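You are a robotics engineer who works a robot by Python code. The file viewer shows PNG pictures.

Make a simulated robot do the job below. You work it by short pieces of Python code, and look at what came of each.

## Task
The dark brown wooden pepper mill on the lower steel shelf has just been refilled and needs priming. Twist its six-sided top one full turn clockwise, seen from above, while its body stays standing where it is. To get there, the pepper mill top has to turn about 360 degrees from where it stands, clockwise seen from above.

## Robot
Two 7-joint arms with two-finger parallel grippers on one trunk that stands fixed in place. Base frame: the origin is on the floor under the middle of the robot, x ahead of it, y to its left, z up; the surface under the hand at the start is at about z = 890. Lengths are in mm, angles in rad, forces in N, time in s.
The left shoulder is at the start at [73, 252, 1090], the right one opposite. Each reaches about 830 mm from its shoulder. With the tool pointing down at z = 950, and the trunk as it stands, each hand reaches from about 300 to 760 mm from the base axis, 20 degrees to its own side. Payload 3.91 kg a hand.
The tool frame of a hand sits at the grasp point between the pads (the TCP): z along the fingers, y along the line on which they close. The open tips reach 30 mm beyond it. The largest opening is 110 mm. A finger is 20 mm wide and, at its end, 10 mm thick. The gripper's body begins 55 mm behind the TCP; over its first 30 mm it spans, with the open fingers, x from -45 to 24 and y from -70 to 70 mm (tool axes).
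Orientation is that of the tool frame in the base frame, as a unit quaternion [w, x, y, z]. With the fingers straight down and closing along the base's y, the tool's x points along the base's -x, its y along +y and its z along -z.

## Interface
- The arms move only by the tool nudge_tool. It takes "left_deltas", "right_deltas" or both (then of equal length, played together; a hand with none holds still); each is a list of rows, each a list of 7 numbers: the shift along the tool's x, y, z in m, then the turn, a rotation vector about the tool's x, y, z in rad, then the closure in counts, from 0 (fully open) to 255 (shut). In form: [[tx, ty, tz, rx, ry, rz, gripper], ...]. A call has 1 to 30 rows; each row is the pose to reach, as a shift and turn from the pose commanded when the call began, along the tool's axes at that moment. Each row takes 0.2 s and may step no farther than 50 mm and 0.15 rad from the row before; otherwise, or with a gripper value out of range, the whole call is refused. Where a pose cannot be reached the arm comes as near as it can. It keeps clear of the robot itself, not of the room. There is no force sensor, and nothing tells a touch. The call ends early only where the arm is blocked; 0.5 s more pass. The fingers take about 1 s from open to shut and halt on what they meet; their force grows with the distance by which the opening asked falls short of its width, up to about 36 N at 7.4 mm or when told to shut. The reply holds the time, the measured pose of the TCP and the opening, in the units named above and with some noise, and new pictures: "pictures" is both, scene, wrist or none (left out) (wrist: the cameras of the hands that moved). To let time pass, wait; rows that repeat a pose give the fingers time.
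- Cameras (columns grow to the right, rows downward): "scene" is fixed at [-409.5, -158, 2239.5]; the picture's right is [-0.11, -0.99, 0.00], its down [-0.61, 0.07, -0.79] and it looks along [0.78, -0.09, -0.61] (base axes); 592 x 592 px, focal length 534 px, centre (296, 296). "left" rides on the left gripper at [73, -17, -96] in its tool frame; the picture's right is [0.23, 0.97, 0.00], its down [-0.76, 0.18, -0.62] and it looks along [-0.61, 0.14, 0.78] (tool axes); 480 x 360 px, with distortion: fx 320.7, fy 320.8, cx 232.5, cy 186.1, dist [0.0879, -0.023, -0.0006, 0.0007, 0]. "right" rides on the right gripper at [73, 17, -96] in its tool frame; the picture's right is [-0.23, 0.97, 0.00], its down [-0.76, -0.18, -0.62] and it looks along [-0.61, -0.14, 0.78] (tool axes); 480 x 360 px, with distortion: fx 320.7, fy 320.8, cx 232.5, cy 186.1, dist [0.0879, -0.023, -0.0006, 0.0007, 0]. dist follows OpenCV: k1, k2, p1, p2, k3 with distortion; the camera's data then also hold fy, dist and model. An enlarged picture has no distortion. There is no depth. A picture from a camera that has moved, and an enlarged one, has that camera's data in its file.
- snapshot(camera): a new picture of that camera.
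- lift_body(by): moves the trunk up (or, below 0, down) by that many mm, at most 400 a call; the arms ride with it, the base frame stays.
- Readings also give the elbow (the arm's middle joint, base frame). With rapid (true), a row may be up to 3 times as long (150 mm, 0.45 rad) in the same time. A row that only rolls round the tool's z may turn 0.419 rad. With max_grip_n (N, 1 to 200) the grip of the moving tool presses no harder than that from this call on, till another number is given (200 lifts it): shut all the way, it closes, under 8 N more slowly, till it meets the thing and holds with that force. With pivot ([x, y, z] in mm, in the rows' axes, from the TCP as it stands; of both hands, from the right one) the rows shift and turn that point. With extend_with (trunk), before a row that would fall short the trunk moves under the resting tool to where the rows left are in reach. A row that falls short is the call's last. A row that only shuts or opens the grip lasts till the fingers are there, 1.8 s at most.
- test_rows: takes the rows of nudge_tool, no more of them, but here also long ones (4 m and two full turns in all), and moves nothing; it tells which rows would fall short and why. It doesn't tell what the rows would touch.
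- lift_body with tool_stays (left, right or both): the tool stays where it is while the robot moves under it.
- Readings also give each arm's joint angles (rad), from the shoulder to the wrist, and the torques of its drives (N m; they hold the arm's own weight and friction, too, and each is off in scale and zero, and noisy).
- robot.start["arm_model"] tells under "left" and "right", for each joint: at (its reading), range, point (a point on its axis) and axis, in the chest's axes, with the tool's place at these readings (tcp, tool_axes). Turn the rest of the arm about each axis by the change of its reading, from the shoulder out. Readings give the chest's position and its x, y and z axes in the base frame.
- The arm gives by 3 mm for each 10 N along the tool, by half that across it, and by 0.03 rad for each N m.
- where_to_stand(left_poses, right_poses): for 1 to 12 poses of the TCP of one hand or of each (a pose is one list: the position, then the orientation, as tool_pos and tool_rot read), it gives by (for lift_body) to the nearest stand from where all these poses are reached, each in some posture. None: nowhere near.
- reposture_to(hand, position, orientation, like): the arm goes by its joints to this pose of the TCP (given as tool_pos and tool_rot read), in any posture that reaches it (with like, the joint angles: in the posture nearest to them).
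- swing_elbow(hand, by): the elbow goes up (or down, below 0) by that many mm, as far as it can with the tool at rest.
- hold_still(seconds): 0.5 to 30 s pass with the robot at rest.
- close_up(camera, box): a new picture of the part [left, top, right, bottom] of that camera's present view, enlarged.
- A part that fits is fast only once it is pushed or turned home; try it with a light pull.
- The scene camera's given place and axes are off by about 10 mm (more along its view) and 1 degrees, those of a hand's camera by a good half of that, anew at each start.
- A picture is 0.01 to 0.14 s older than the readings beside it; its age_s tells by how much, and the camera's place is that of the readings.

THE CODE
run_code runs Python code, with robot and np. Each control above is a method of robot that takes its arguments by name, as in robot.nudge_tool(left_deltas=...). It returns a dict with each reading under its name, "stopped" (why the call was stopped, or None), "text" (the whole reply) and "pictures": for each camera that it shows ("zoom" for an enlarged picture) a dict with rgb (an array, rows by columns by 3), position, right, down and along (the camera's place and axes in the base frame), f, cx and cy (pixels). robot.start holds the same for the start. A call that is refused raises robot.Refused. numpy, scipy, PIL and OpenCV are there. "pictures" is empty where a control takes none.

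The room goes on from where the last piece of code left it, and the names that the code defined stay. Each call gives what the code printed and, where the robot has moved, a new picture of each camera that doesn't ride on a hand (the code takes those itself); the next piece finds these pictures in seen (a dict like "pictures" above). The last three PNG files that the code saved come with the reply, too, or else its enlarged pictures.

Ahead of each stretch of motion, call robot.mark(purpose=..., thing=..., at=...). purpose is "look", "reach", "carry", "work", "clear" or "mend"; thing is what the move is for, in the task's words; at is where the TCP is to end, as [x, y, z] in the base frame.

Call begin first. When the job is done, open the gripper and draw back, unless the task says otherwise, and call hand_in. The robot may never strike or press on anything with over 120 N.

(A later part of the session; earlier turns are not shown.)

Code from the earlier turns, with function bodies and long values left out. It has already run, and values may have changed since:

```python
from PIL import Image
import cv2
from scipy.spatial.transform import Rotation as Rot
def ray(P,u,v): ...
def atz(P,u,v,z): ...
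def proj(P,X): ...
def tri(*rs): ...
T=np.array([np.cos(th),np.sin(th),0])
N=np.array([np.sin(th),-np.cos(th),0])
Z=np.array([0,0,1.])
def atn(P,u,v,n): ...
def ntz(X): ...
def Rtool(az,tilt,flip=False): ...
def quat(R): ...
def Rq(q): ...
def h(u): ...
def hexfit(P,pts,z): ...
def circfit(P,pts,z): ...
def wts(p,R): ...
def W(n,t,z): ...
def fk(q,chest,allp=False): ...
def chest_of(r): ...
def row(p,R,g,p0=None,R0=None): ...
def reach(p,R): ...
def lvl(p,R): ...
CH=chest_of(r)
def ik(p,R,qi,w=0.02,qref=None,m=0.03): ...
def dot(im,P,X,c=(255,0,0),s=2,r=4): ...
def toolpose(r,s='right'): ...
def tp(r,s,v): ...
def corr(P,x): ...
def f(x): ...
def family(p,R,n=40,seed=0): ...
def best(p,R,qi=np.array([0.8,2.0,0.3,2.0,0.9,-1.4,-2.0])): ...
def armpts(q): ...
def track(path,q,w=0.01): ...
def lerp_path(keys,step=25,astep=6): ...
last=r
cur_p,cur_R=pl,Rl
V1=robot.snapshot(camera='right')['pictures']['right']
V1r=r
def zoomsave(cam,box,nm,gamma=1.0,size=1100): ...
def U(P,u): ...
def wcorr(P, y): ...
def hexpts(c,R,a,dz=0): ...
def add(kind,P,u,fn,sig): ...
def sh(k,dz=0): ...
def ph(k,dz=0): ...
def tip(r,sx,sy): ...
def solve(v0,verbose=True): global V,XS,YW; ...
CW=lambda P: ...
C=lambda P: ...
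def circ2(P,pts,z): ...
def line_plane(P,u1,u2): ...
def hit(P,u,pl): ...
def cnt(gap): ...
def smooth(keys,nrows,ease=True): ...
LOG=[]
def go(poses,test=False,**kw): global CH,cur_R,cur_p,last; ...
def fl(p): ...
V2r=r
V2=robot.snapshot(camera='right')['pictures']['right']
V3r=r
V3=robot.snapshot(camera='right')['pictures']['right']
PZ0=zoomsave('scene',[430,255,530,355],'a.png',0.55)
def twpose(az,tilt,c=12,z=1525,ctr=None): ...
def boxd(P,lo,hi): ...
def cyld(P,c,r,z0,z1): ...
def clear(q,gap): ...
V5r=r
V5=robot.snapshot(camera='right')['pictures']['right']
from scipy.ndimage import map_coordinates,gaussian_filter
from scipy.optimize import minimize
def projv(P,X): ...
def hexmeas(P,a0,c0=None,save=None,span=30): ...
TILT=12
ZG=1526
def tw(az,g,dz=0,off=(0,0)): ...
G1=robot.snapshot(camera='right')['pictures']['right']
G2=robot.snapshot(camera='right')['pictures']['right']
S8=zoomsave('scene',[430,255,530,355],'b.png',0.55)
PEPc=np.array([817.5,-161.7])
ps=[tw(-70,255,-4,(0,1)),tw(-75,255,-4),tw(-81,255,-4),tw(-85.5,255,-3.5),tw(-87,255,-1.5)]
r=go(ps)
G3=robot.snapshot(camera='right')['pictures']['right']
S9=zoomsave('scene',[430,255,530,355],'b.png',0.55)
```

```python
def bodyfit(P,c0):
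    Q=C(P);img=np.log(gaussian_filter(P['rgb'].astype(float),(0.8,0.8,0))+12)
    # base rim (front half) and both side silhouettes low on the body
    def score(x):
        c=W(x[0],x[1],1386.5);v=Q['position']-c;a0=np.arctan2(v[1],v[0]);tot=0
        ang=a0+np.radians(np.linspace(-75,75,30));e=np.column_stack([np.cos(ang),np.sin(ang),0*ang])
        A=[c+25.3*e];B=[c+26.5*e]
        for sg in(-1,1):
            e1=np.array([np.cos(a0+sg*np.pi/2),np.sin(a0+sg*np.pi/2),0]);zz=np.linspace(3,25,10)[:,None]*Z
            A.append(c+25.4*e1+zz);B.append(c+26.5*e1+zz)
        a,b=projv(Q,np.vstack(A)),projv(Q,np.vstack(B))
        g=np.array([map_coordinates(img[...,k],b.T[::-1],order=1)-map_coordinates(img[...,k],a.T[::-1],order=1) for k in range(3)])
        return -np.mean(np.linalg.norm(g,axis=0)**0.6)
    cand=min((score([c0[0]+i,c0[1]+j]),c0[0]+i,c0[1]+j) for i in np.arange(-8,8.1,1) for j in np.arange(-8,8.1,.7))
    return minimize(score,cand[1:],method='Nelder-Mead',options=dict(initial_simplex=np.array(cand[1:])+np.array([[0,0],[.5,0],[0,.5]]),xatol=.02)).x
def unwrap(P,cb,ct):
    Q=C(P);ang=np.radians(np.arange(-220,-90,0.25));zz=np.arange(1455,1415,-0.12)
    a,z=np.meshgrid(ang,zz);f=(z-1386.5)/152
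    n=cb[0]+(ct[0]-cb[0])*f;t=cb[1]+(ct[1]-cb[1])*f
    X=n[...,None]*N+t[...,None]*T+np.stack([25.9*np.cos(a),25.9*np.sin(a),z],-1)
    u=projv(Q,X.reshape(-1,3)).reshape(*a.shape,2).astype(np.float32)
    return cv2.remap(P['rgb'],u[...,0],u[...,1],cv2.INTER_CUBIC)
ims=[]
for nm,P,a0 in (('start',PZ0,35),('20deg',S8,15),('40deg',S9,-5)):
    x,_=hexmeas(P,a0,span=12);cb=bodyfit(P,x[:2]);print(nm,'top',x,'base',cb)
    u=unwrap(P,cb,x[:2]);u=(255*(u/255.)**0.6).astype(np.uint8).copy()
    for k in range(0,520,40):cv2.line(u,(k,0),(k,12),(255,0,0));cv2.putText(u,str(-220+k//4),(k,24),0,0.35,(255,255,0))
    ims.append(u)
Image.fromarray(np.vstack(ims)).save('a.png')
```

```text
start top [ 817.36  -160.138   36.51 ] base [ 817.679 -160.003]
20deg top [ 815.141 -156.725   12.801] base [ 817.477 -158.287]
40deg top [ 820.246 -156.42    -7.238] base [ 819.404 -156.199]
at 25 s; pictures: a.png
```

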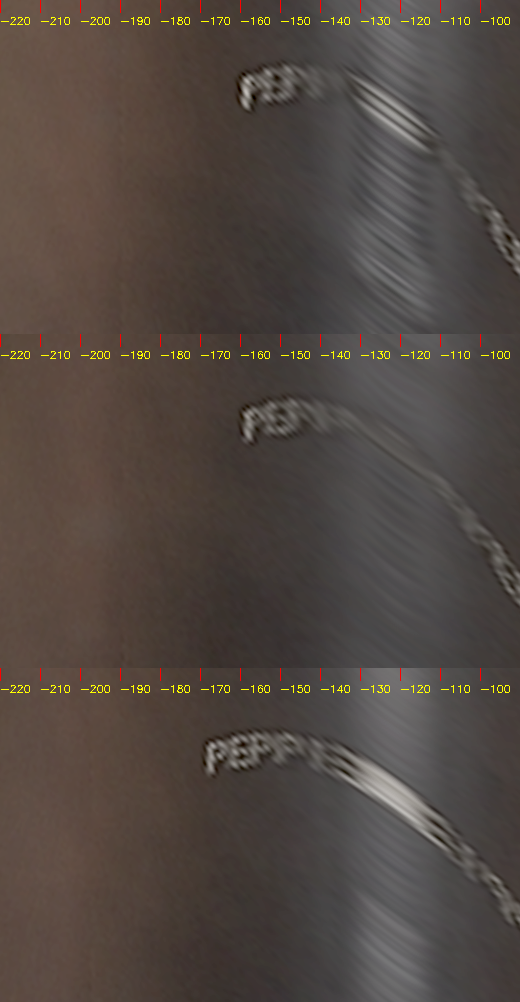

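```python
def cam2tool(P):
    B=np.column_stack([P['right'],P['down'],P['along']])
    R=B@Bt.T;return np.array(P['position'])-R@ct,R
p,R=toolpose(V5r);
Bt=np.column_stack([[-0.2273,0.9738,0],[-0.7613,-0.1778,-0.6236],[-0.6073,-0.1416,0.7817]]);ct=np.array([73.4,17.6,-95.9])
for nm,P,r in (('V1',V1,V1r),('V2',V2,V2r),('V3',V3,V3r),('V5',V5,V5r),('G1',G1,LOG[-3]),('G2',G2,LOG[-2]),('G3',G3,LOG[-1])):
    p,R=toolpose(r);a,B=cam2tool(P);print(nm,ntz(p),ntz(a),np.degrees(Rot.from_matrix(R.T@B).as_rotvec()),P['age_s'])
s=robot.snapshot(camera='right');print(s.keys());a,B=cam2tool(s['pictures']['right']);print(ntz(a))
```

```text
V1 [ 570.013 -160.884 1565.6  ] [ 569.965 -160.646 1564.337] [-0.111 -0.237  0.043] 0.04
V2 [ 721.326 -162.807 1480.6  ] [ 723.064 -163.202 1480.242] [ 0.071 -0.002 -0.023] 0.031
V3 [ 613.103 -209.688 1317.8  ] [ 611.738 -207.756 1317.137] [-0.145 -0.206 -0.058] 0.046
V5 [ 806.04  -162.402 1526.5  ] [ 806.884 -160.547 1526.624] [-0.042  0.127 -0.072] 0.021
G1 [ 804.642 -159.425 1527.2  ] [ 806.622 -157.978 1527.198] [-0.143  0.074  0.054] 0.016
G2 [ 804.311 -155.11  1529.   ] [ 804.439 -153.644 1526.112] [-0.034  0.058 -0.118] 0.043
G3 [ 808.429 -151.879 1527.1  ] [ 807.429 -152.018 1525.904] [ 0.046  0.204 -0.155] 0.021
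dict_keys(['stopped', 'text', 'taken', 'pictures'])
[ 807.429 -152.018 1525.904]
at 25 s; pictures: none, as the robot has not moved
```

```python
PEPc=np.array([815.2,-160.0]);ZG=1528
def tw(az,g,press=0,z=None,off=(0,0)):
    f=(-47-az)/40;u=np.array([np.cos(np.radians(az+44.7)),np.sin(np.radians(az+44.7))])
    ctr=PEPc+f*np.array([-0.8,-4.0])+0.2*press*u+np.array(off)
    p,R=twpose(az,TILT+0.1*press,c=10,z=(ZG if z is None else z)-press,ctr=ctr);return p,R,g
robot.mark(purpose='mend',thing='pepper mill body, turned 9 degrees with the top',at=fl(tw(-78.4,0,z=1524)[0]))
r=go([tw(-86.5,255,z=1526.5),tw(-82,255,z=1527),tw(-78.4,255,z=1526.5),tw(-78.4,255,z=1523.5)])
def survey(a0,nm='b.png'):
    P=zoomsave('scene',[430,255,530,355],nm,0.55)
    x,_=hexmeas(P,a0,c0=np.array([817.5,-160]),span=12);cb=bodyfit(P,x[:2]);print('top',x,'base',cb)
    u=unwrap(P,cb,x[:2]);u=(255*(u/255.)**0.6).astype(np.uint8).copy()
    for k in range(0,520,40):cv2.line(u,(k,0),(k,12),(255,0,0));cv2.putText(u,str(-220+k//4),(k,24),0,0.35,(255,255,0))
    Image.fromarray(np.vstack([ims[0][:160],u[:160]])).resize((1040,640)).save('c.png');return P
M1=survey(3)
```

```text
t 26.3 stopped None tcp [ 805.1 -158.2 1527.4] cmd [ 806.4 -157.7 1525.6] az -78.4 tilt 11.7 gap 54.5
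  q [-0.049, 2.368, 0.499, 1.117, -2.199, 1.447, 1.206] tau [10.66, 11.52, 5.28, -3.65, -0.19, 0.02, -0.1] elbow [ 433. -240. 1445.] chest [14.0, 0.0, 1227.6]
b.png (592, 592, 3) 1.8581081081081081
top [ 815.678 -160.828    2.68 ] base [ 816.838 -161.056]
at 26 s; pictures: scene, b.png, c.png
```

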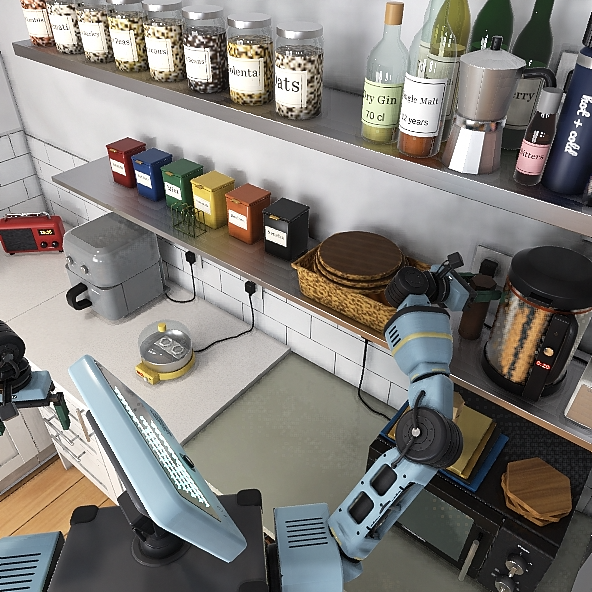

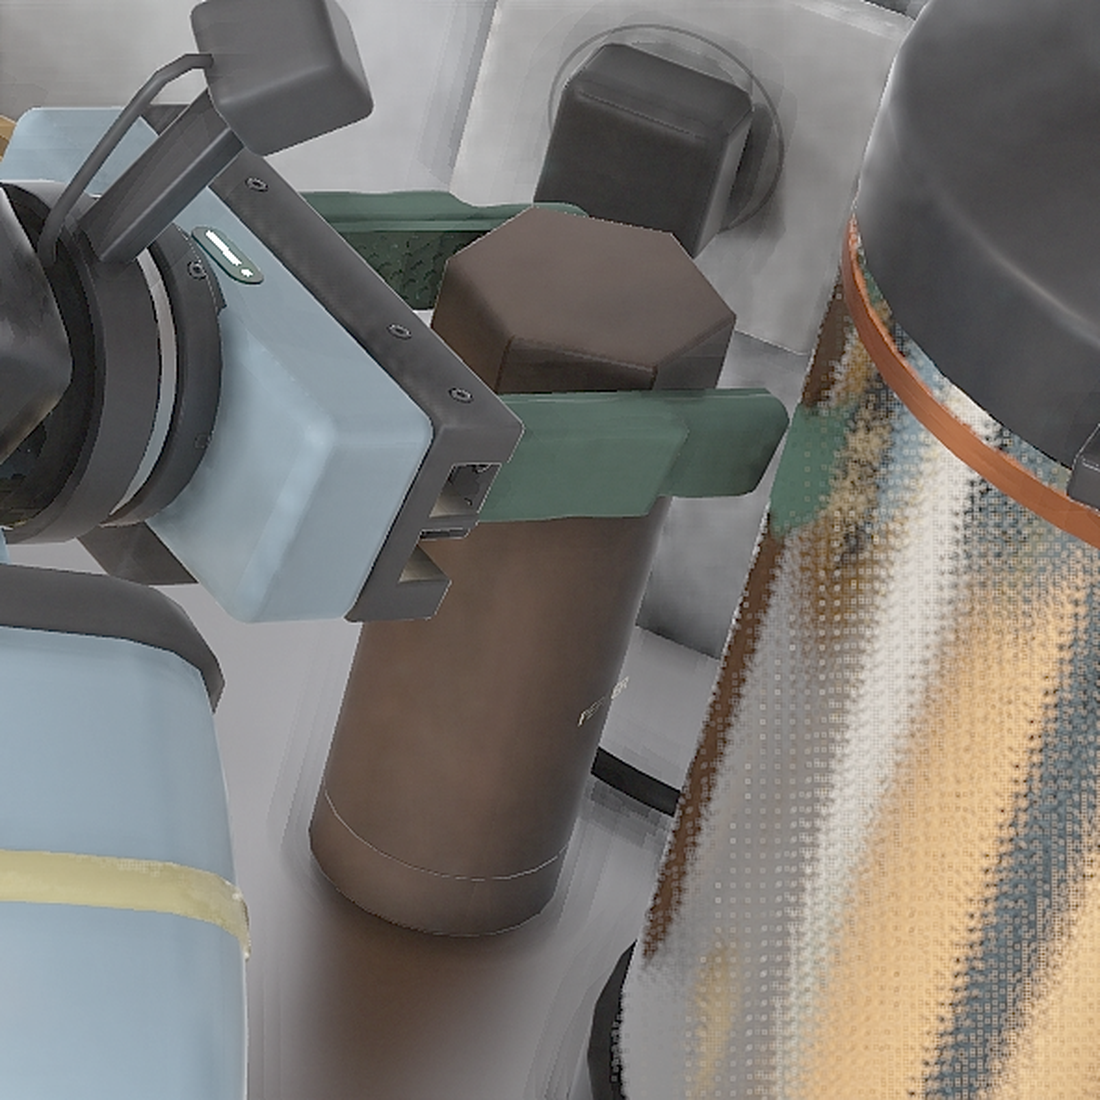

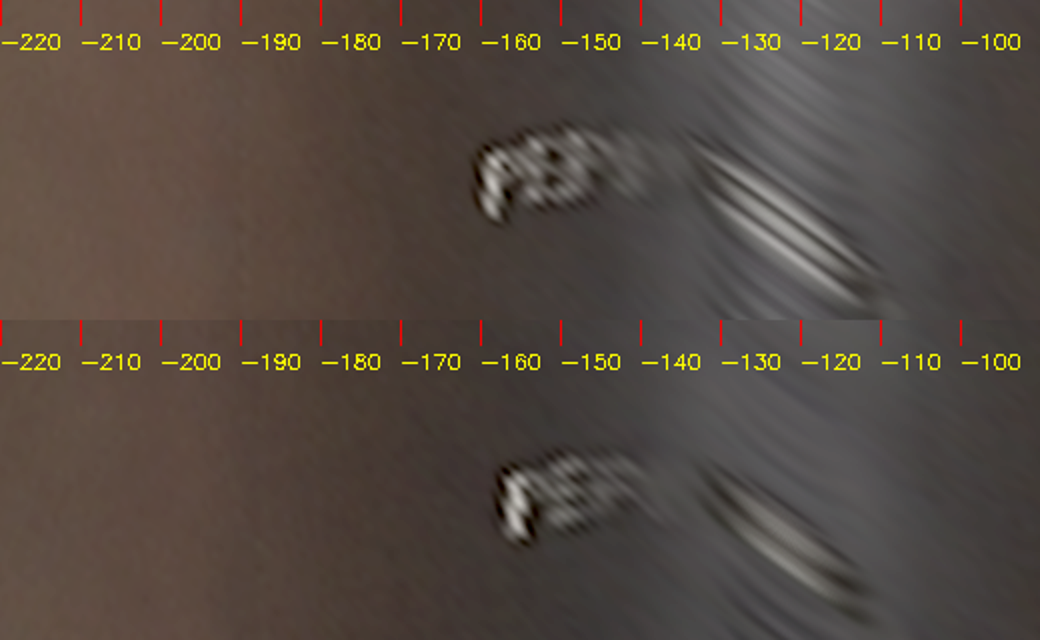

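```python
A0,A1=-46.5,-87.5;GO=cnt(68);PRESS=7
def ease(n): 
    u=np.arange(1,n+1)/n;return 0.6*u+0.4*(0.5-0.5*np.cos(np.pi*u))
def swing_back(a_from,a_to=A0):
    n=max(2,int(np.ceil(abs(a_to-a_from)/6.9)))
    ps=[(cur_p,cur_R,GO)]+[tw(a_from+s*(a_to-a_from),GO,press=max(0,3*(1-3*s))) for s in ease(n)]
    robot.mark(purpose='reach',thing='pepper mill top',at=fl(ps[-1][0]))
    return go(ps)
def wristmeas(a0,save=None):
    P=robot.snapshot(camera='right')['pictures']['right']
    p,R=cam2tool(P);x,sc=hexmeas(P,a0,c0=ntz(p+11*R[:,2])[:2],save=save,span=16)
    v=W(x[0],x[1],p[2])-p;u=R[:,2]*[1,1,0];u/=np.linalg.norm(u)
    print('  hex angle %.1f (expected %.1f), ahead %.1f left %.1f score %.2f'%(x[2],a0,v@u,v@np.cross(Z,u),sc));return P,x
def stroke(a_from=A0,a_to=A1):
    n=max(2,int(np.ceil(abs(a_to-a_from)/6.9)))
    ps=[(cur_p,cur_R,255),tw(a_from,255,press=PRESS)]+[tw(a_from+s*(a_to-a_from),255,press=PRESS) for s in ease(n)]
    robot.mark(purpose='work',thing='pepper mill top',at=fl(ps[-1][0]))
    r=go(ps);print('  ',clear(np.array(r['right_joint angles']),68));return r
r=swing_back(-78.4)
TOP=35.5-31.6
P,x=wristmeas(TOP,'a.png')
```

```text
t 28.2 stopped None tcp [ 805.4 -159.6 1529.6] cmd [ 805.4 -159.6 1530.1] az -46.7 tilt 12.0 gap 68.7
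  q [0.206, 2.11, 0.553, 1.309, -2.07, 1.108, 0.817] tau [8.61, 15.29, 7.26, -2.4, -0.64, -0.57, -0.04] elbow [ 425. -325. 1405.] chest [14.5, -0.3, 1227.5]
  hex angle 3.6 (expected 3.9), ahead 9.9 left -2.6 score 4.28
at 28 s; pictures: scene, a.png
```

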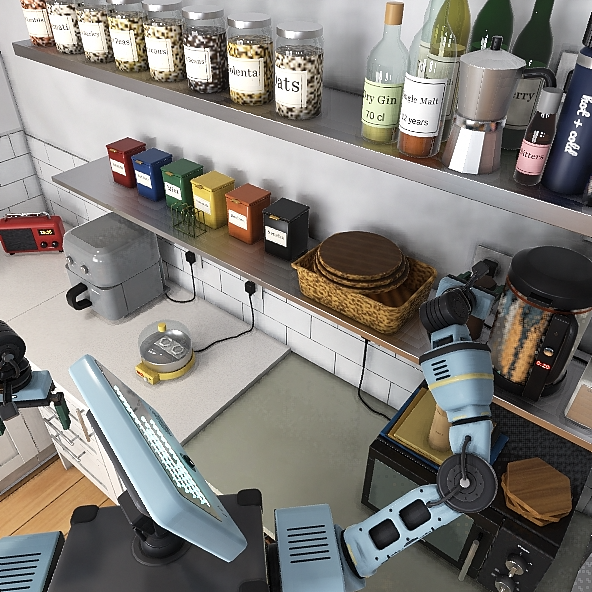

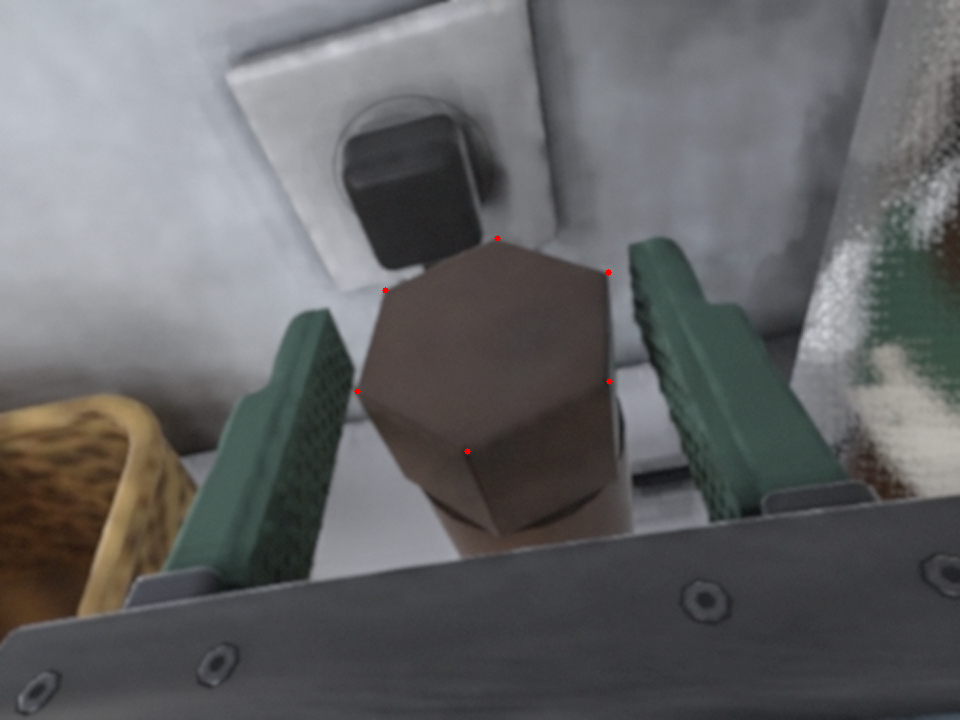

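```python
PEPc=np.array([815.2,-161.0])
def tw(az,g,press=0,z=None,off=(0,0)):
    f=(-47-az)/40;u=np.array([np.cos(np.radians(az+44.7)),np.sin(np.radians(az+44.7))])
    ctr=PEPc+np.array([0,-2])+f*np.array([-0.8,-1.5])+0.2*press*u+np.array(off)
    p,R=twpose(az,TILT+0.1*press,c=10,z=(ZG if z is None else z)-press,ctr=ctr);return p,R,g
def predict():
    q=np.array(last['right_joint angles'])
    for az in np.linspace(A0,A1,9):
        p,R,_=tw(az,0,press=2);q,e,er=ik(p,R,q,w=0.01)
    print('pred',q,ntz(fk(q,CH,True)[2][3]).round(),clear(q,68))
predict()
for r in LOG[-6:]:print(r['right_joint angles'],ntz(np.array(r['right_elbow'])).round())
```

```text
pred [-0.16   2.462  0.481  0.95  -2.162  1.525  1.232] [ 439. -199. 1452.] {'forearm-basket': 34, 'hand-basket': 36, 'fing-kettle': 7, 'fing-plug': 10}
[0.321, 2.244, 0.248, 1.316, -1.915, 0.96, 0.901] [ 397. -321. 1433.]
[0.318, 2.25, 0.251, 1.314, -1.911, 0.962, 0.904] [ 395. -318. 1436.]
[0.122, 2.374, 0.309, 1.236, -2.059, 1.236, 1.178] [ 405. -267. 1457.]
[-0.173, 2.459, 0.504, 0.948, -2.18, 1.524, 1.232] [ 443. -197. 1451.]
[-0.049, 2.368, 0.499, 1.117, -2.199, 1.447, 1.206] [ 433. -240. 1445.]
[0.206, 2.11, 0.553, 1.309, -2.07, 1.108, 0.817] [ 425. -325. 1405.]
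at 28 s; pictures: none, as the robot has not moved
```

```python
def stroke(a_from=A0,a_to=A1,pre=[]):
    n=max(2,int(np.ceil(abs(a_to-a_from)/6.9)))
    p0,R0_=(pre[-1][:2] if pre else (cur_p,cur_R))
    ps=pre+[(p0,R0_,255),tw(a_from,255,press=PRESS)]+[tw(a_from+s*(a_to-a_from),255,press=PRESS) for s in ease(n)]
    robot.mark(purpose='work',thing='pepper mill top',at=fl(ps[-1][0]))
    r=go(ps);print('  ',clear(np.array(r['right_joint angles']),55));return r
r=stroke(pre=[tw(A0,GO)])
TOP-=41
P,x=wristmeas(TOP,'a.png')
M2=survey(TOP)
```

```text
t 31.1 stopped None tcp [ 806.3 -159.2 1527.8] cmd [ 808.3 -158.8 1523.2] az -87.0 tilt 12.6 gap 55.0
  q [-0.145, 2.461, 0.476, 0.951, -2.154, 1.522, 1.229] tau [9.23, 7.77, 3.47, -2.64, 1.08, 0.26, 0.1] elbow [ 438. -198. 1452.] chest [16.2, 1.0, 1225.1]
   {'forearm-basket': 35, 'hand-basket': 36, 'fing-kettle': 12, 'fing-plug': 15}
  hex angle -39.4 (expected -37.1), ahead 9.3 left 0.4 score 3.12
b.png (592, 592, 3) 1.8581081081081081
top [ 815.384 -161.976  -39.491] base [ 816.349 -161.393]
at 31 s; pictures: scene, a.png, b.png, c.png
```

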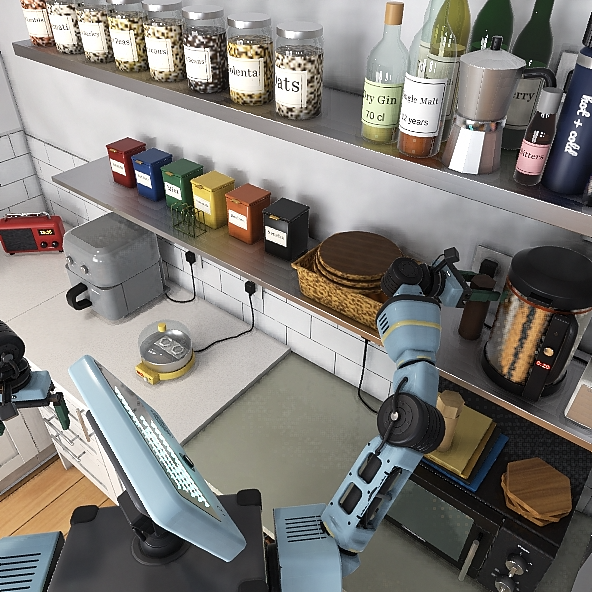

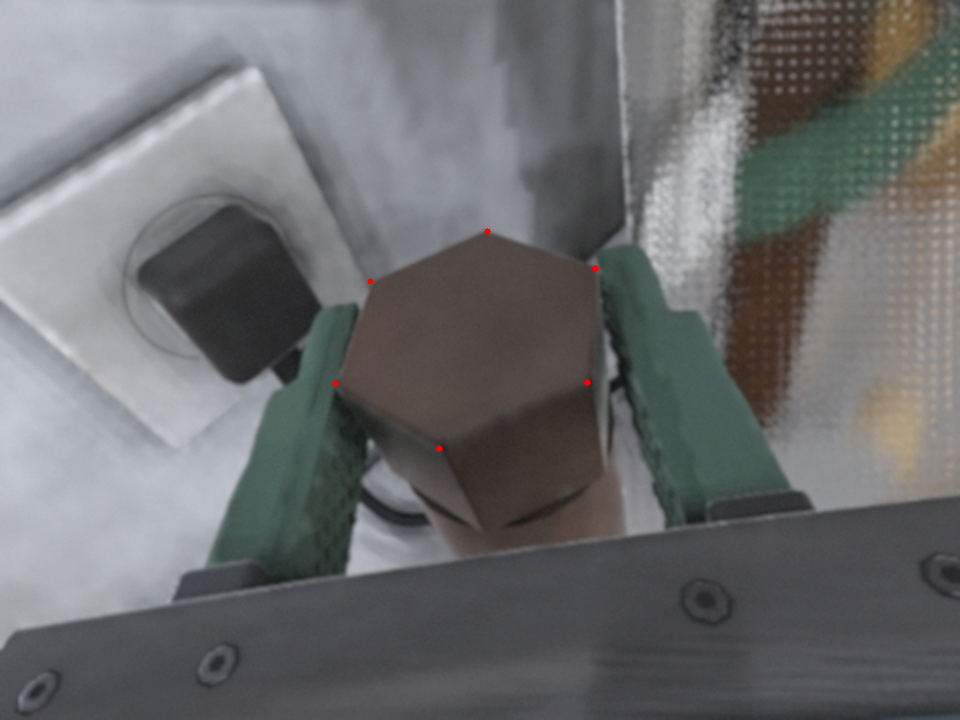

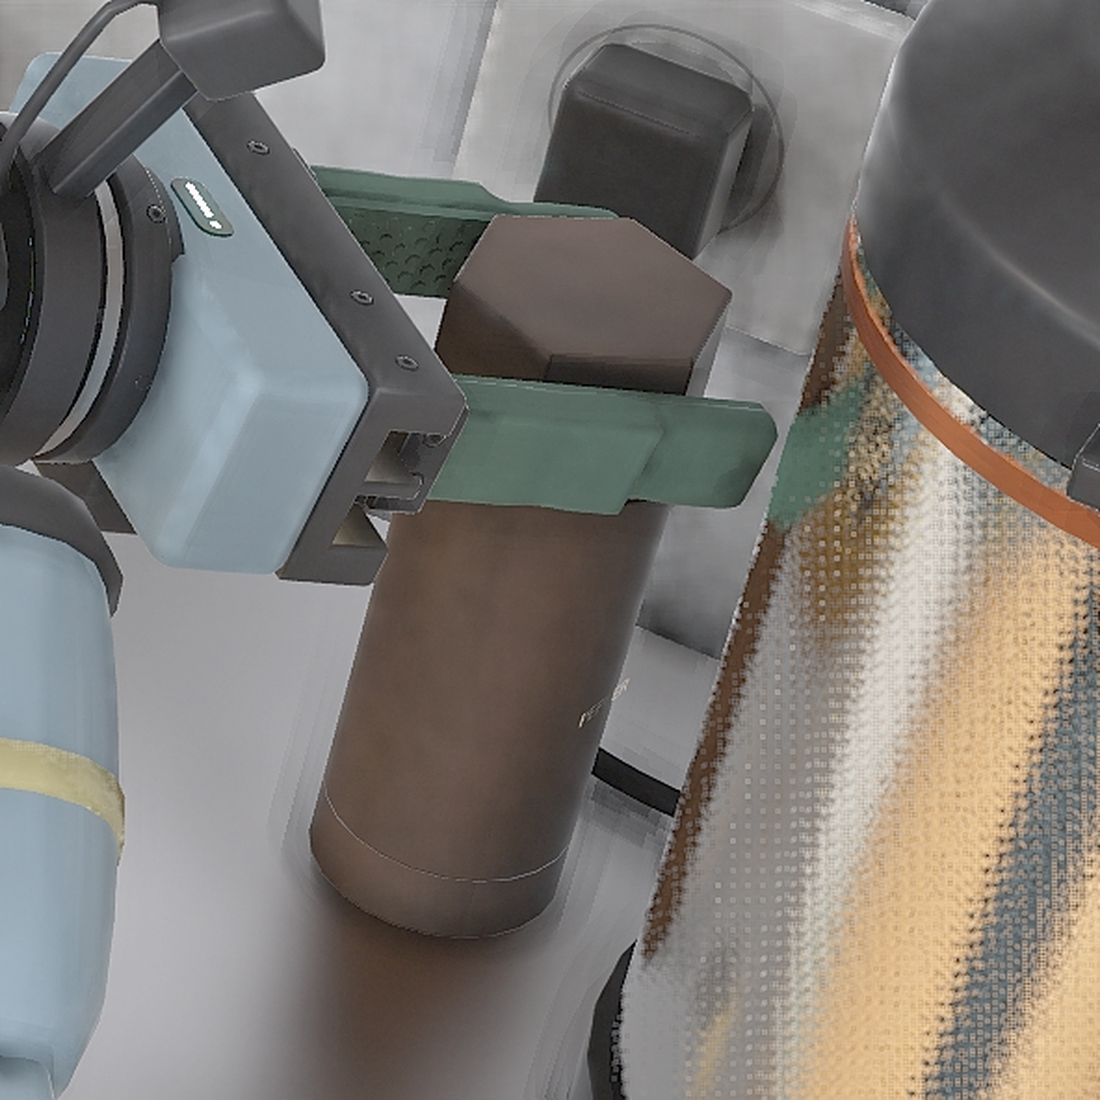

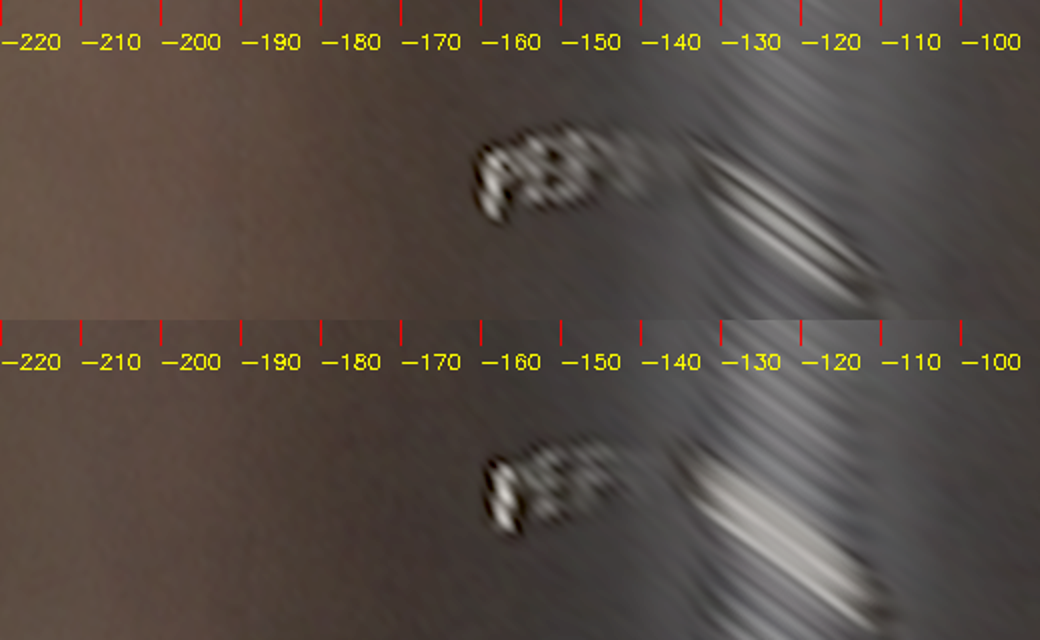

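```python
def label(P,a0):
    x,_=hexmeas(P,a0,c0=np.array([816.5,-161]),span=12);cb=bodyfit(P,x[:2])
    u=unwrap(P,cb,x[:2]).astype(np.float32).mean(2);u=u-gaussian_filter(u,10)
    col=gaussian_filter(np.clip(u[40:140],0,None).sum(0),2)[:320]
    i=np.argmax(col>0.55*col.max());j=i+np.argmax(col[i:i+10])
    return x,cb,-220+j/4
for nm,P,a in (('start',PZ0,35),('40',S9,-5),('M1',M1,3),('M2',M2,-38)):print(nm,label(P,a))
HIST=[]
def cycle(a_to=A1,nm='a.png'):
    global TOP,PEPc
    r=swing_back(A1)
    if r['stopped']:return False
    P,x=wristmeas(TOP)
    p,R=cam2tool(P);u=R[:,2]*[1,1,0];u/=np.linalg.norm(u);left=(W(x[0],x[1],p[2])-p)@np.cross(Z,u)-0.5
    if abs(x[2]-TOP)>6 or abs(left)>3:print('check!');return False
    q=np.array(last['right_joint angles'])
    for az in np.linspace(A0,a_to,9):q,e,er=ik(*tw(az,0,press=2)[:2],q,w=0.01)
    if clear(q,55).get('forearm-basket',99)<18:print('elbow low');return False
    r=stroke(A0,a_to)
    if r['stopped']:return False
    TOP+=a_to-A0
    S=zoomsave('scene',[430,255,530,355],nm,0.55,size=700)
    x,cb,la=label(S,TOP);HIST.append((TOP,x,cb,la));print('== top',x,'expected',TOP,'base',cb,'label',la)
    return abs(x[2]-TOP)<7 and abs(la+158)<6
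for nm in ('a.png','b.png','c.png'):
    if not cycle(nm=nm):break
```

```text
start (array([ 817.337, -160.139,   36.476]), array([ 817.682, -160.002]), np.float64(-158.5))
40 (array([ 820.213, -156.417,   -7.425]), array([ 819.403, -156.202]), np.float64(-167.5))
M1 (array([ 815.666, -160.829,    2.665]), array([ 816.84 , -161.057]), np.float64(-155.5))
M2 (array([ 815.379, -161.979,  -39.49 ]), array([ 816.357, -161.387]), np.float64(-157.0))
t 33.8 stopped None tcp [ 804.3 -162.2 1529.3] cmd [ 805.4 -162.7 1530.1] az -46.7 tilt 12.0 gap 67.7
  q [0.215, 2.105, 0.557, 1.306, -2.075, 1.11, 0.81] tau [8.96, 16.26, 6.95, -2.25, -0.71, -0.64, -0.05] elbow [ 423. -325. 1400.] chest [14.6, -0.1, 1225.5]
  hex angle -39.2 (expected -37.1), ahead 8.5 left 0.0 score 4.33
t 36.5 stopped None tcp [ 807.1 -159.1 1527.9] cmd [ 808.3 -158.8 1523.2] az -87.2 tilt 12.4 gap 54.8
  q [-0.143, 2.466, 0.463, 0.951, -2.145, 1.515, 1.234] tau [8.44, 7.0, 2.89, -2.54, 1.4, 0.58, 0.03] elbow [ 435. -200. 1450.] chest [14.7, -0.9, 1224.8]
   {'forearm-basket': 36, 'hand-basket': 37, 'fing-kettle': 11, 'fing-plug': 14}
a.png (592, 592, 3) 1.1824324324324325
== top [ 815.135 -161.985  -80.523] expected -78.1 base [ 816.366 -161.427] label -157.0
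t 38.6 stopped None tcp [ 804.2 -160.6 1529.5] cmd [ 805.4 -162.7 1530.1] az -46.4 tilt 11.9 gap 68.9
  q [0.227, 2.108, 0.543, 1.309, -2.063, 1.103, 0.812] tau [9.15, 15.78, 7.59, -2.2, -0.6, -0.62, -0.07] elbow [ 424. -328. 1400.] chest [15.8, 0.7, 1224.0]
  hex angle -77.9 (expected -78.1), ahead 8.0 left -1.1 score 4.24
t 41.5 stopped None tcp [ 807.  -158.7 1526.9] cmd [ 808.3 -158.8 1523.2] az -87.3 tilt 12.2 gap 54.6
  q [-0.143, 2.457, 0.473, 0.96, -2.161, 1.522, 1.239] tau [8.74, 7.41, 3.44, -2.58, 1.2, 0.62, 0.02] elbow [ 439. -203. 1451.] chest [15.2, 0.7, 1225.2]
   {'forearm-basket': 36, 'hand-basket': 35, 'fing-kettle': 11, 'fing-plug': 15}
b.png (592, 592, 3) 1.1824324324324325
== top [ 816.588 -161.247 -118.586] expected -119.1 base [ 816.376 -161.442] label -156.25
t 43.6 stopped None tcp [ 806.9 -163.5 1530. ] cmd [ 805.4 -162.7 1530.1] az -46.5 tilt 12.0 gap 67.7
  q [0.209, 2.1, 0.562, 1.306, -2.073, 1.105, 0.805] tau [9.34, 15.47, 7.65, -2.38, -0.58, -0.68, -0.07] elbow [ 424. -327. 1398.] chest [14.2, 0.3, 1226.0]
  hex angle -118.1 (expected -119.1), ahead 7.6 left 0.6 score 3.85
t 46.2 stopped None tcp [ 807.  -159.6 1527.5] cmd [ 808.3 -158.8 1523.2] az -87.1 tilt 12.3 gap 55.3
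  q [-0.147, 2.463, 0.466, 0.955, -2.15, 1.515, 1.234] tau [9.4, 7.13, 3.4, -1.62, 1.48, 0.69, -0.1] elbow [ 439. -200. 1452.] chest [13.4, 0.5, 1225.6]
   {'forearm-basket': 37, 'hand-basket': 36, 'fing-kettle': 11, 'fing-plug': 16}
c.png (592, 592, 3) 1.1824324324324325
== top [ 814.762 -161.586 -158.086] expected -160.1 base [ 816.331 -161.433] label -157.25
at 46 s; pictures: scene, a.png, b.png, c.png
```

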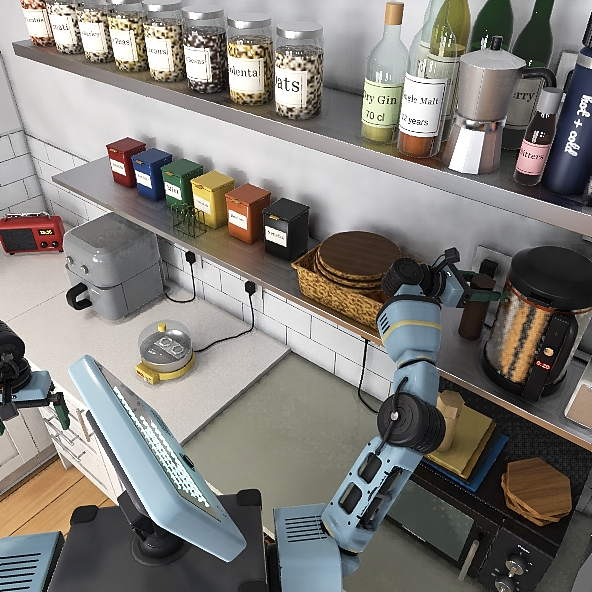

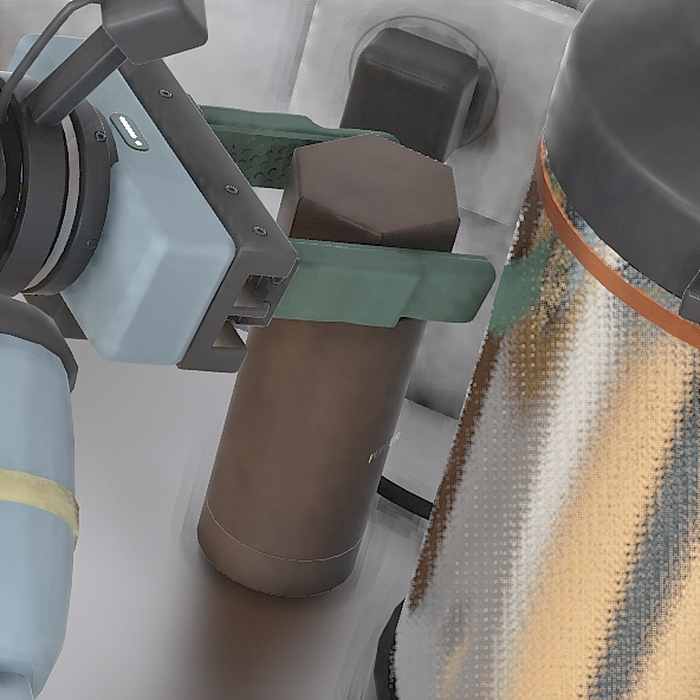

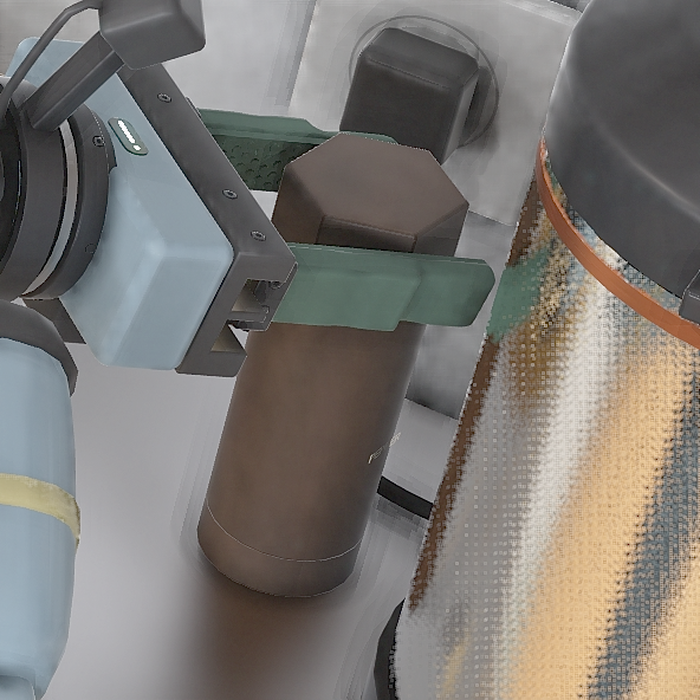

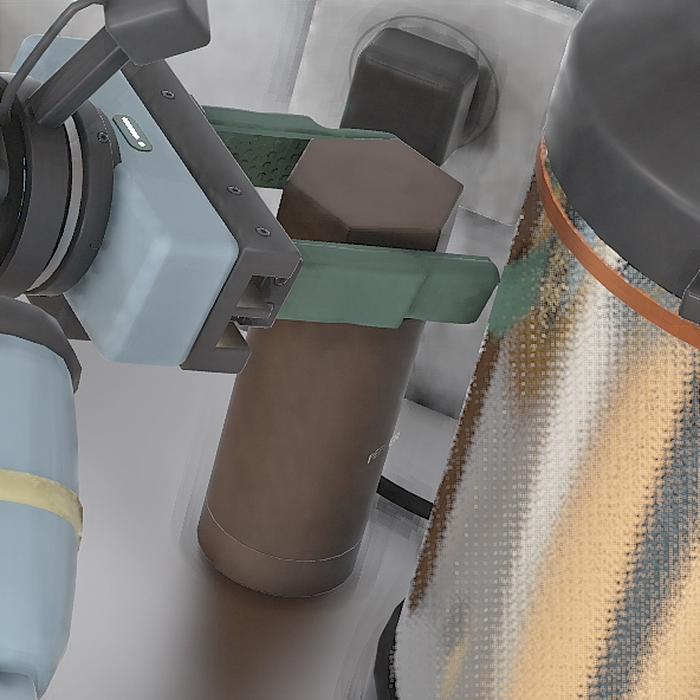

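```python
TOP=-158.3;AZ=-87.5
def cycle(a_to,nm='a.png'):
    global TOP,AZ
    r=swing_back(AZ);AZ=A0
    if r['stopped']:return False
    P,x=wristmeas(TOP)
    p,R=cam2tool(P);u=R[:,2]*[1,1,0];u/=np.linalg.norm(u);left=(W(x[0],x[1],p[2])-p)@np.cross(Z,u)-0.5
    if abs(x[2]-TOP)>6 or abs(left)>3:print('check!');return False
    TOP=0.5*(TOP+x[2])
    q=np.array(last['right_joint angles'])
    for az in np.linspace(A0,a_to,9):q,e,er=ik(*tw(az,0,press=2)[:2],q,w=0.01)
    if clear(q,55).get('forearm-basket',99)<18:print('elbow low');return False
    r=stroke(A0,a_to);AZ=a_to
    if r['stopped']:return False
    TOP+=a_to-A0+0.7
    S=zoomsave('scene',[430,255,530,355],nm,0.55,size=700)
    x,cb,la=label(S,TOP);HIST.append((TOP,x,cb,la));print('== top',x,'expected',TOP,'base',cb,'label',la)
    return abs(x[2]-TOP)<7 and abs(la+158)<6
for nm in ('a.png','b.png','c.png'):
    if not cycle(-88.7,nm=nm):break
```

```text
t 48.2 stopped None tcp [ 805.3 -163.9 1529.1] cmd [ 805.4 -162.7 1530.1] az -46.4 tilt 11.8 gap 67.9
  q [0.227, 2.108, 0.541, 1.306, -2.065, 1.101, 0.808] tau [8.66, 16.01, 7.54, -2.08, -0.54, -0.67, -0.12] elbow [ 426. -325. 1401.] chest [15.8, -0.5, 1224.7]
  hex angle -157.4 (expected -158.3), ahead 7.1 left 1.3 score 4.53
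t 51.1 stopped None tcp [ 806.1 -159.9 1527. ] cmd [ 808.4 -158.8 1523.2] az -88.6 tilt 12.3 gap 54.7
  q [-0.171, 2.463, 0.503, 0.927, -2.176, 1.539, 1.223] tau [9.88, 7.42, 3.5, -2.55, 1.01, 0.46, 0.15] elbow [ 442. -199. 1449.] chest [14.5, 0.4, 1224.4]
   {'forearm-basket': 31, 'hand-basket': 35, 'fing-kettle': 12, 'fing-plug': 15}
a.png (592, 592, 3) 1.1824324324324325
== top [ 814.77  -161.885 -200.707] expected -199.37449945053567 base [ 816.283 -161.473] label -156.75
t 53.4 stopped None tcp [ 806.7 -162.4 1529. ] cmd [ 805.4 -162.7 1530.1] az -46.5 tilt 11.9 gap 67.9
  q [0.199, 2.094, 0.583, 1.304, -2.08, 1.115, 0.799] tau [9.52, 15.63, 7.11, -2.07, -0.67, -0.55, -0.02] elbow [ 426. -323. 1397.] chest [14.8, 0.4, 1226.0]
  hex angle -199.7 (expected -199.4), ahead 7.1 left -0.3 score 4.37
t 56.2 stopped None tcp [ 807.5 -159.4 1527.8] cmd [ 808.4 -158.8 1523.2] az -88.5 tilt 12.4 gap 54.7
  q [-0.171, 2.471, 0.48, 0.918, -2.157, 1.527, 1.229] tau [8.42, 7.86, 3.55, -1.48, 1.45, 0.16, 0.12] elbow [ 441. -195. 1452.] chest [14.1, 0.5, 1225.6]
   {'forearm-basket': 31, 'hand-basket': 37, 'fing-kettle': 10, 'fing-plug': 14}
b.png (592, 592, 3) 1.1824324324324325
== top [ 815.76  -160.918 -240.753] expected -241.01518452774704 base [ 816.213 -161.327] label -156.5
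t 58.9 stopped None tcp [ 805.5 -163.5 1529.5] cmd [ 805.4 -162.7 1530.1] az -46.4 tilt 11.9 gap 68.4
  q [0.208, 2.096, 0.567, 1.307, -2.079, 1.108, 0.805] tau [8.37, 16.43, 7.17, -2.3, -0.65, -0.57, -0.05] elbow [ 428. -327. 1399.] chest [16.7, -0.0, 1225.8]
  hex angle -241.6 (expected -241.0), ahead 8.2 left 0.0 score 3.73
t 61.8 stopped None tcp [ 806.5 -159.6 1527.9] cmd [ 808.4 -158.8 1523.2] az -88.7 tilt 12.2 gap 54.9
  q [-0.169, 2.47, 0.485, 0.923, -2.164, 1.534, 1.23] tau [9.4, 8.03, 3.37, -2.21, 1.09, 0.33, -0.01] elbow [ 444. -192. 1450.] chest [13.0, 0.3, 1224.0]
   {'forearm-basket': 32, 'hand-basket': 35, 'fing-kettle': 10, 'fing-plug': 15}
c.png (592, 592, 3) 1.1824324324324325
== top [ 814.601 -160.856 -283.315] expected -282.82668466366385 base [ 816.18  -161.258] label -157.5
at 62 s; pictures: scene, a.png, b.png, c.png
```

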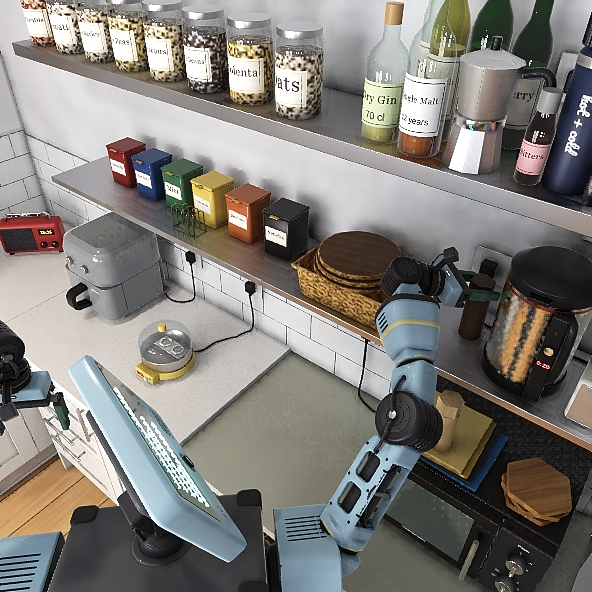

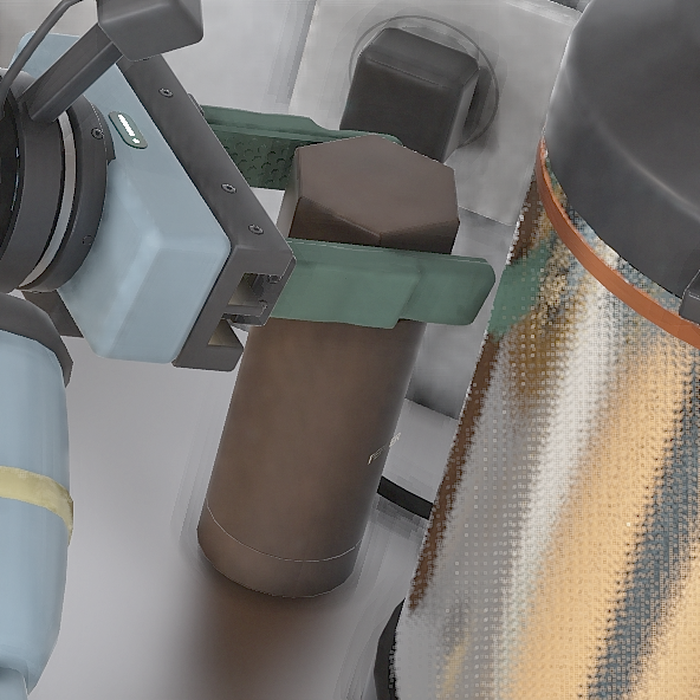

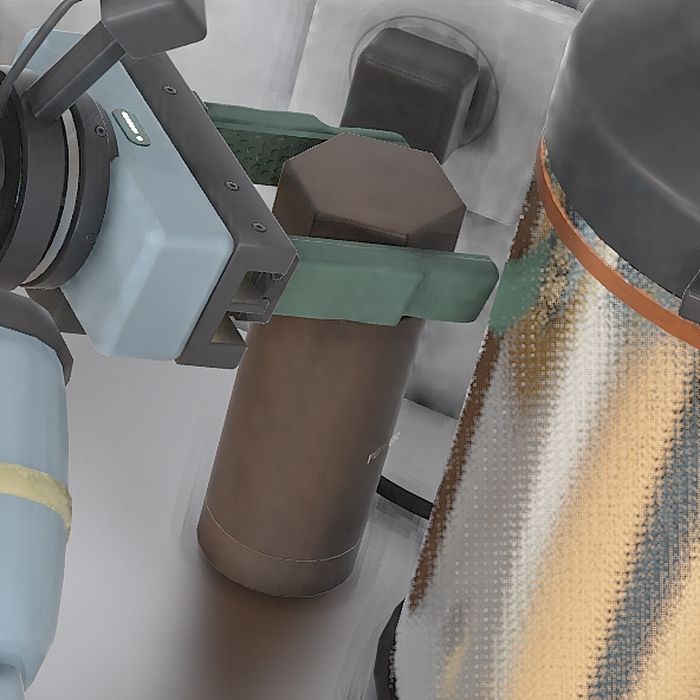

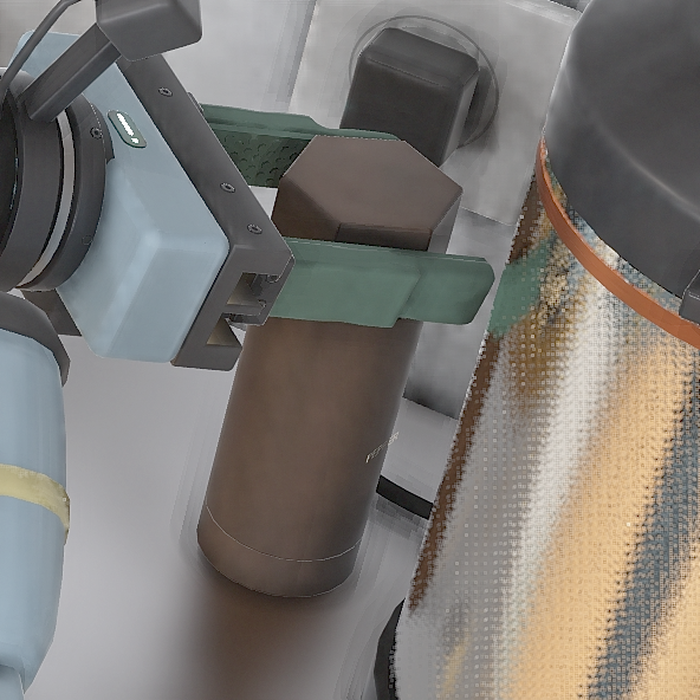

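```python
print(cycle(-88.3,nm='a.png'))
F1=zoomsave('scene',[430,255,530,355],'b.png',0.55)
SA=zoomsave('scene',[400,370,500,470],'c.png',0.8)
```

```text
t 64.0 stopped None tcp [ 806.  -162.8 1529.3] cmd [ 805.4 -162.7 1530.1] az -46.5 tilt 12.0 gap 67.5
  q [0.208, 2.101, 0.571, 1.302, -2.072, 1.114, 0.799] tau [9.37, 15.82, 7.32, -1.94, -0.52, -0.75, -0.11] elbow [ 427. -325. 1399.] chest [14.2, -0.7, 1226.3]
  hex angle -284.0 (expected -282.8), ahead 8.2 left 0.8 score 4.28
t 67.0 stopped None tcp [ 805.9 -158.6 1528. ] cmd [ 808.3 -158.8 1523.2] az -88.3 tilt 12.1 gap 54.8
  q [-0.161, 2.471, 0.469, 0.935, -2.152, 1.525, 1.236] tau [8.43, 8.16, 3.54, -1.24, 1.42, 0.2, 0.08] elbow [ 442. -193. 1453.] chest [14.2, 0.8, 1225.7]
   {'forearm-basket': 33, 'hand-basket': 35, 'fing-kettle': 12, 'fing-plug': 15}
a.png (592, 592, 3) 1.1824324324324325
== top [ 814.327 -160.492 -323.82 ] expected -324.4956918888131 base [ 816.086 -161.157] label -157.25
True
b.png (592, 592, 3) 1.8581081081081081
c.png (592, 592, 3) 1.8581081081081081
at 67 s; pictures: scene, a.png, b.png, c.png
```

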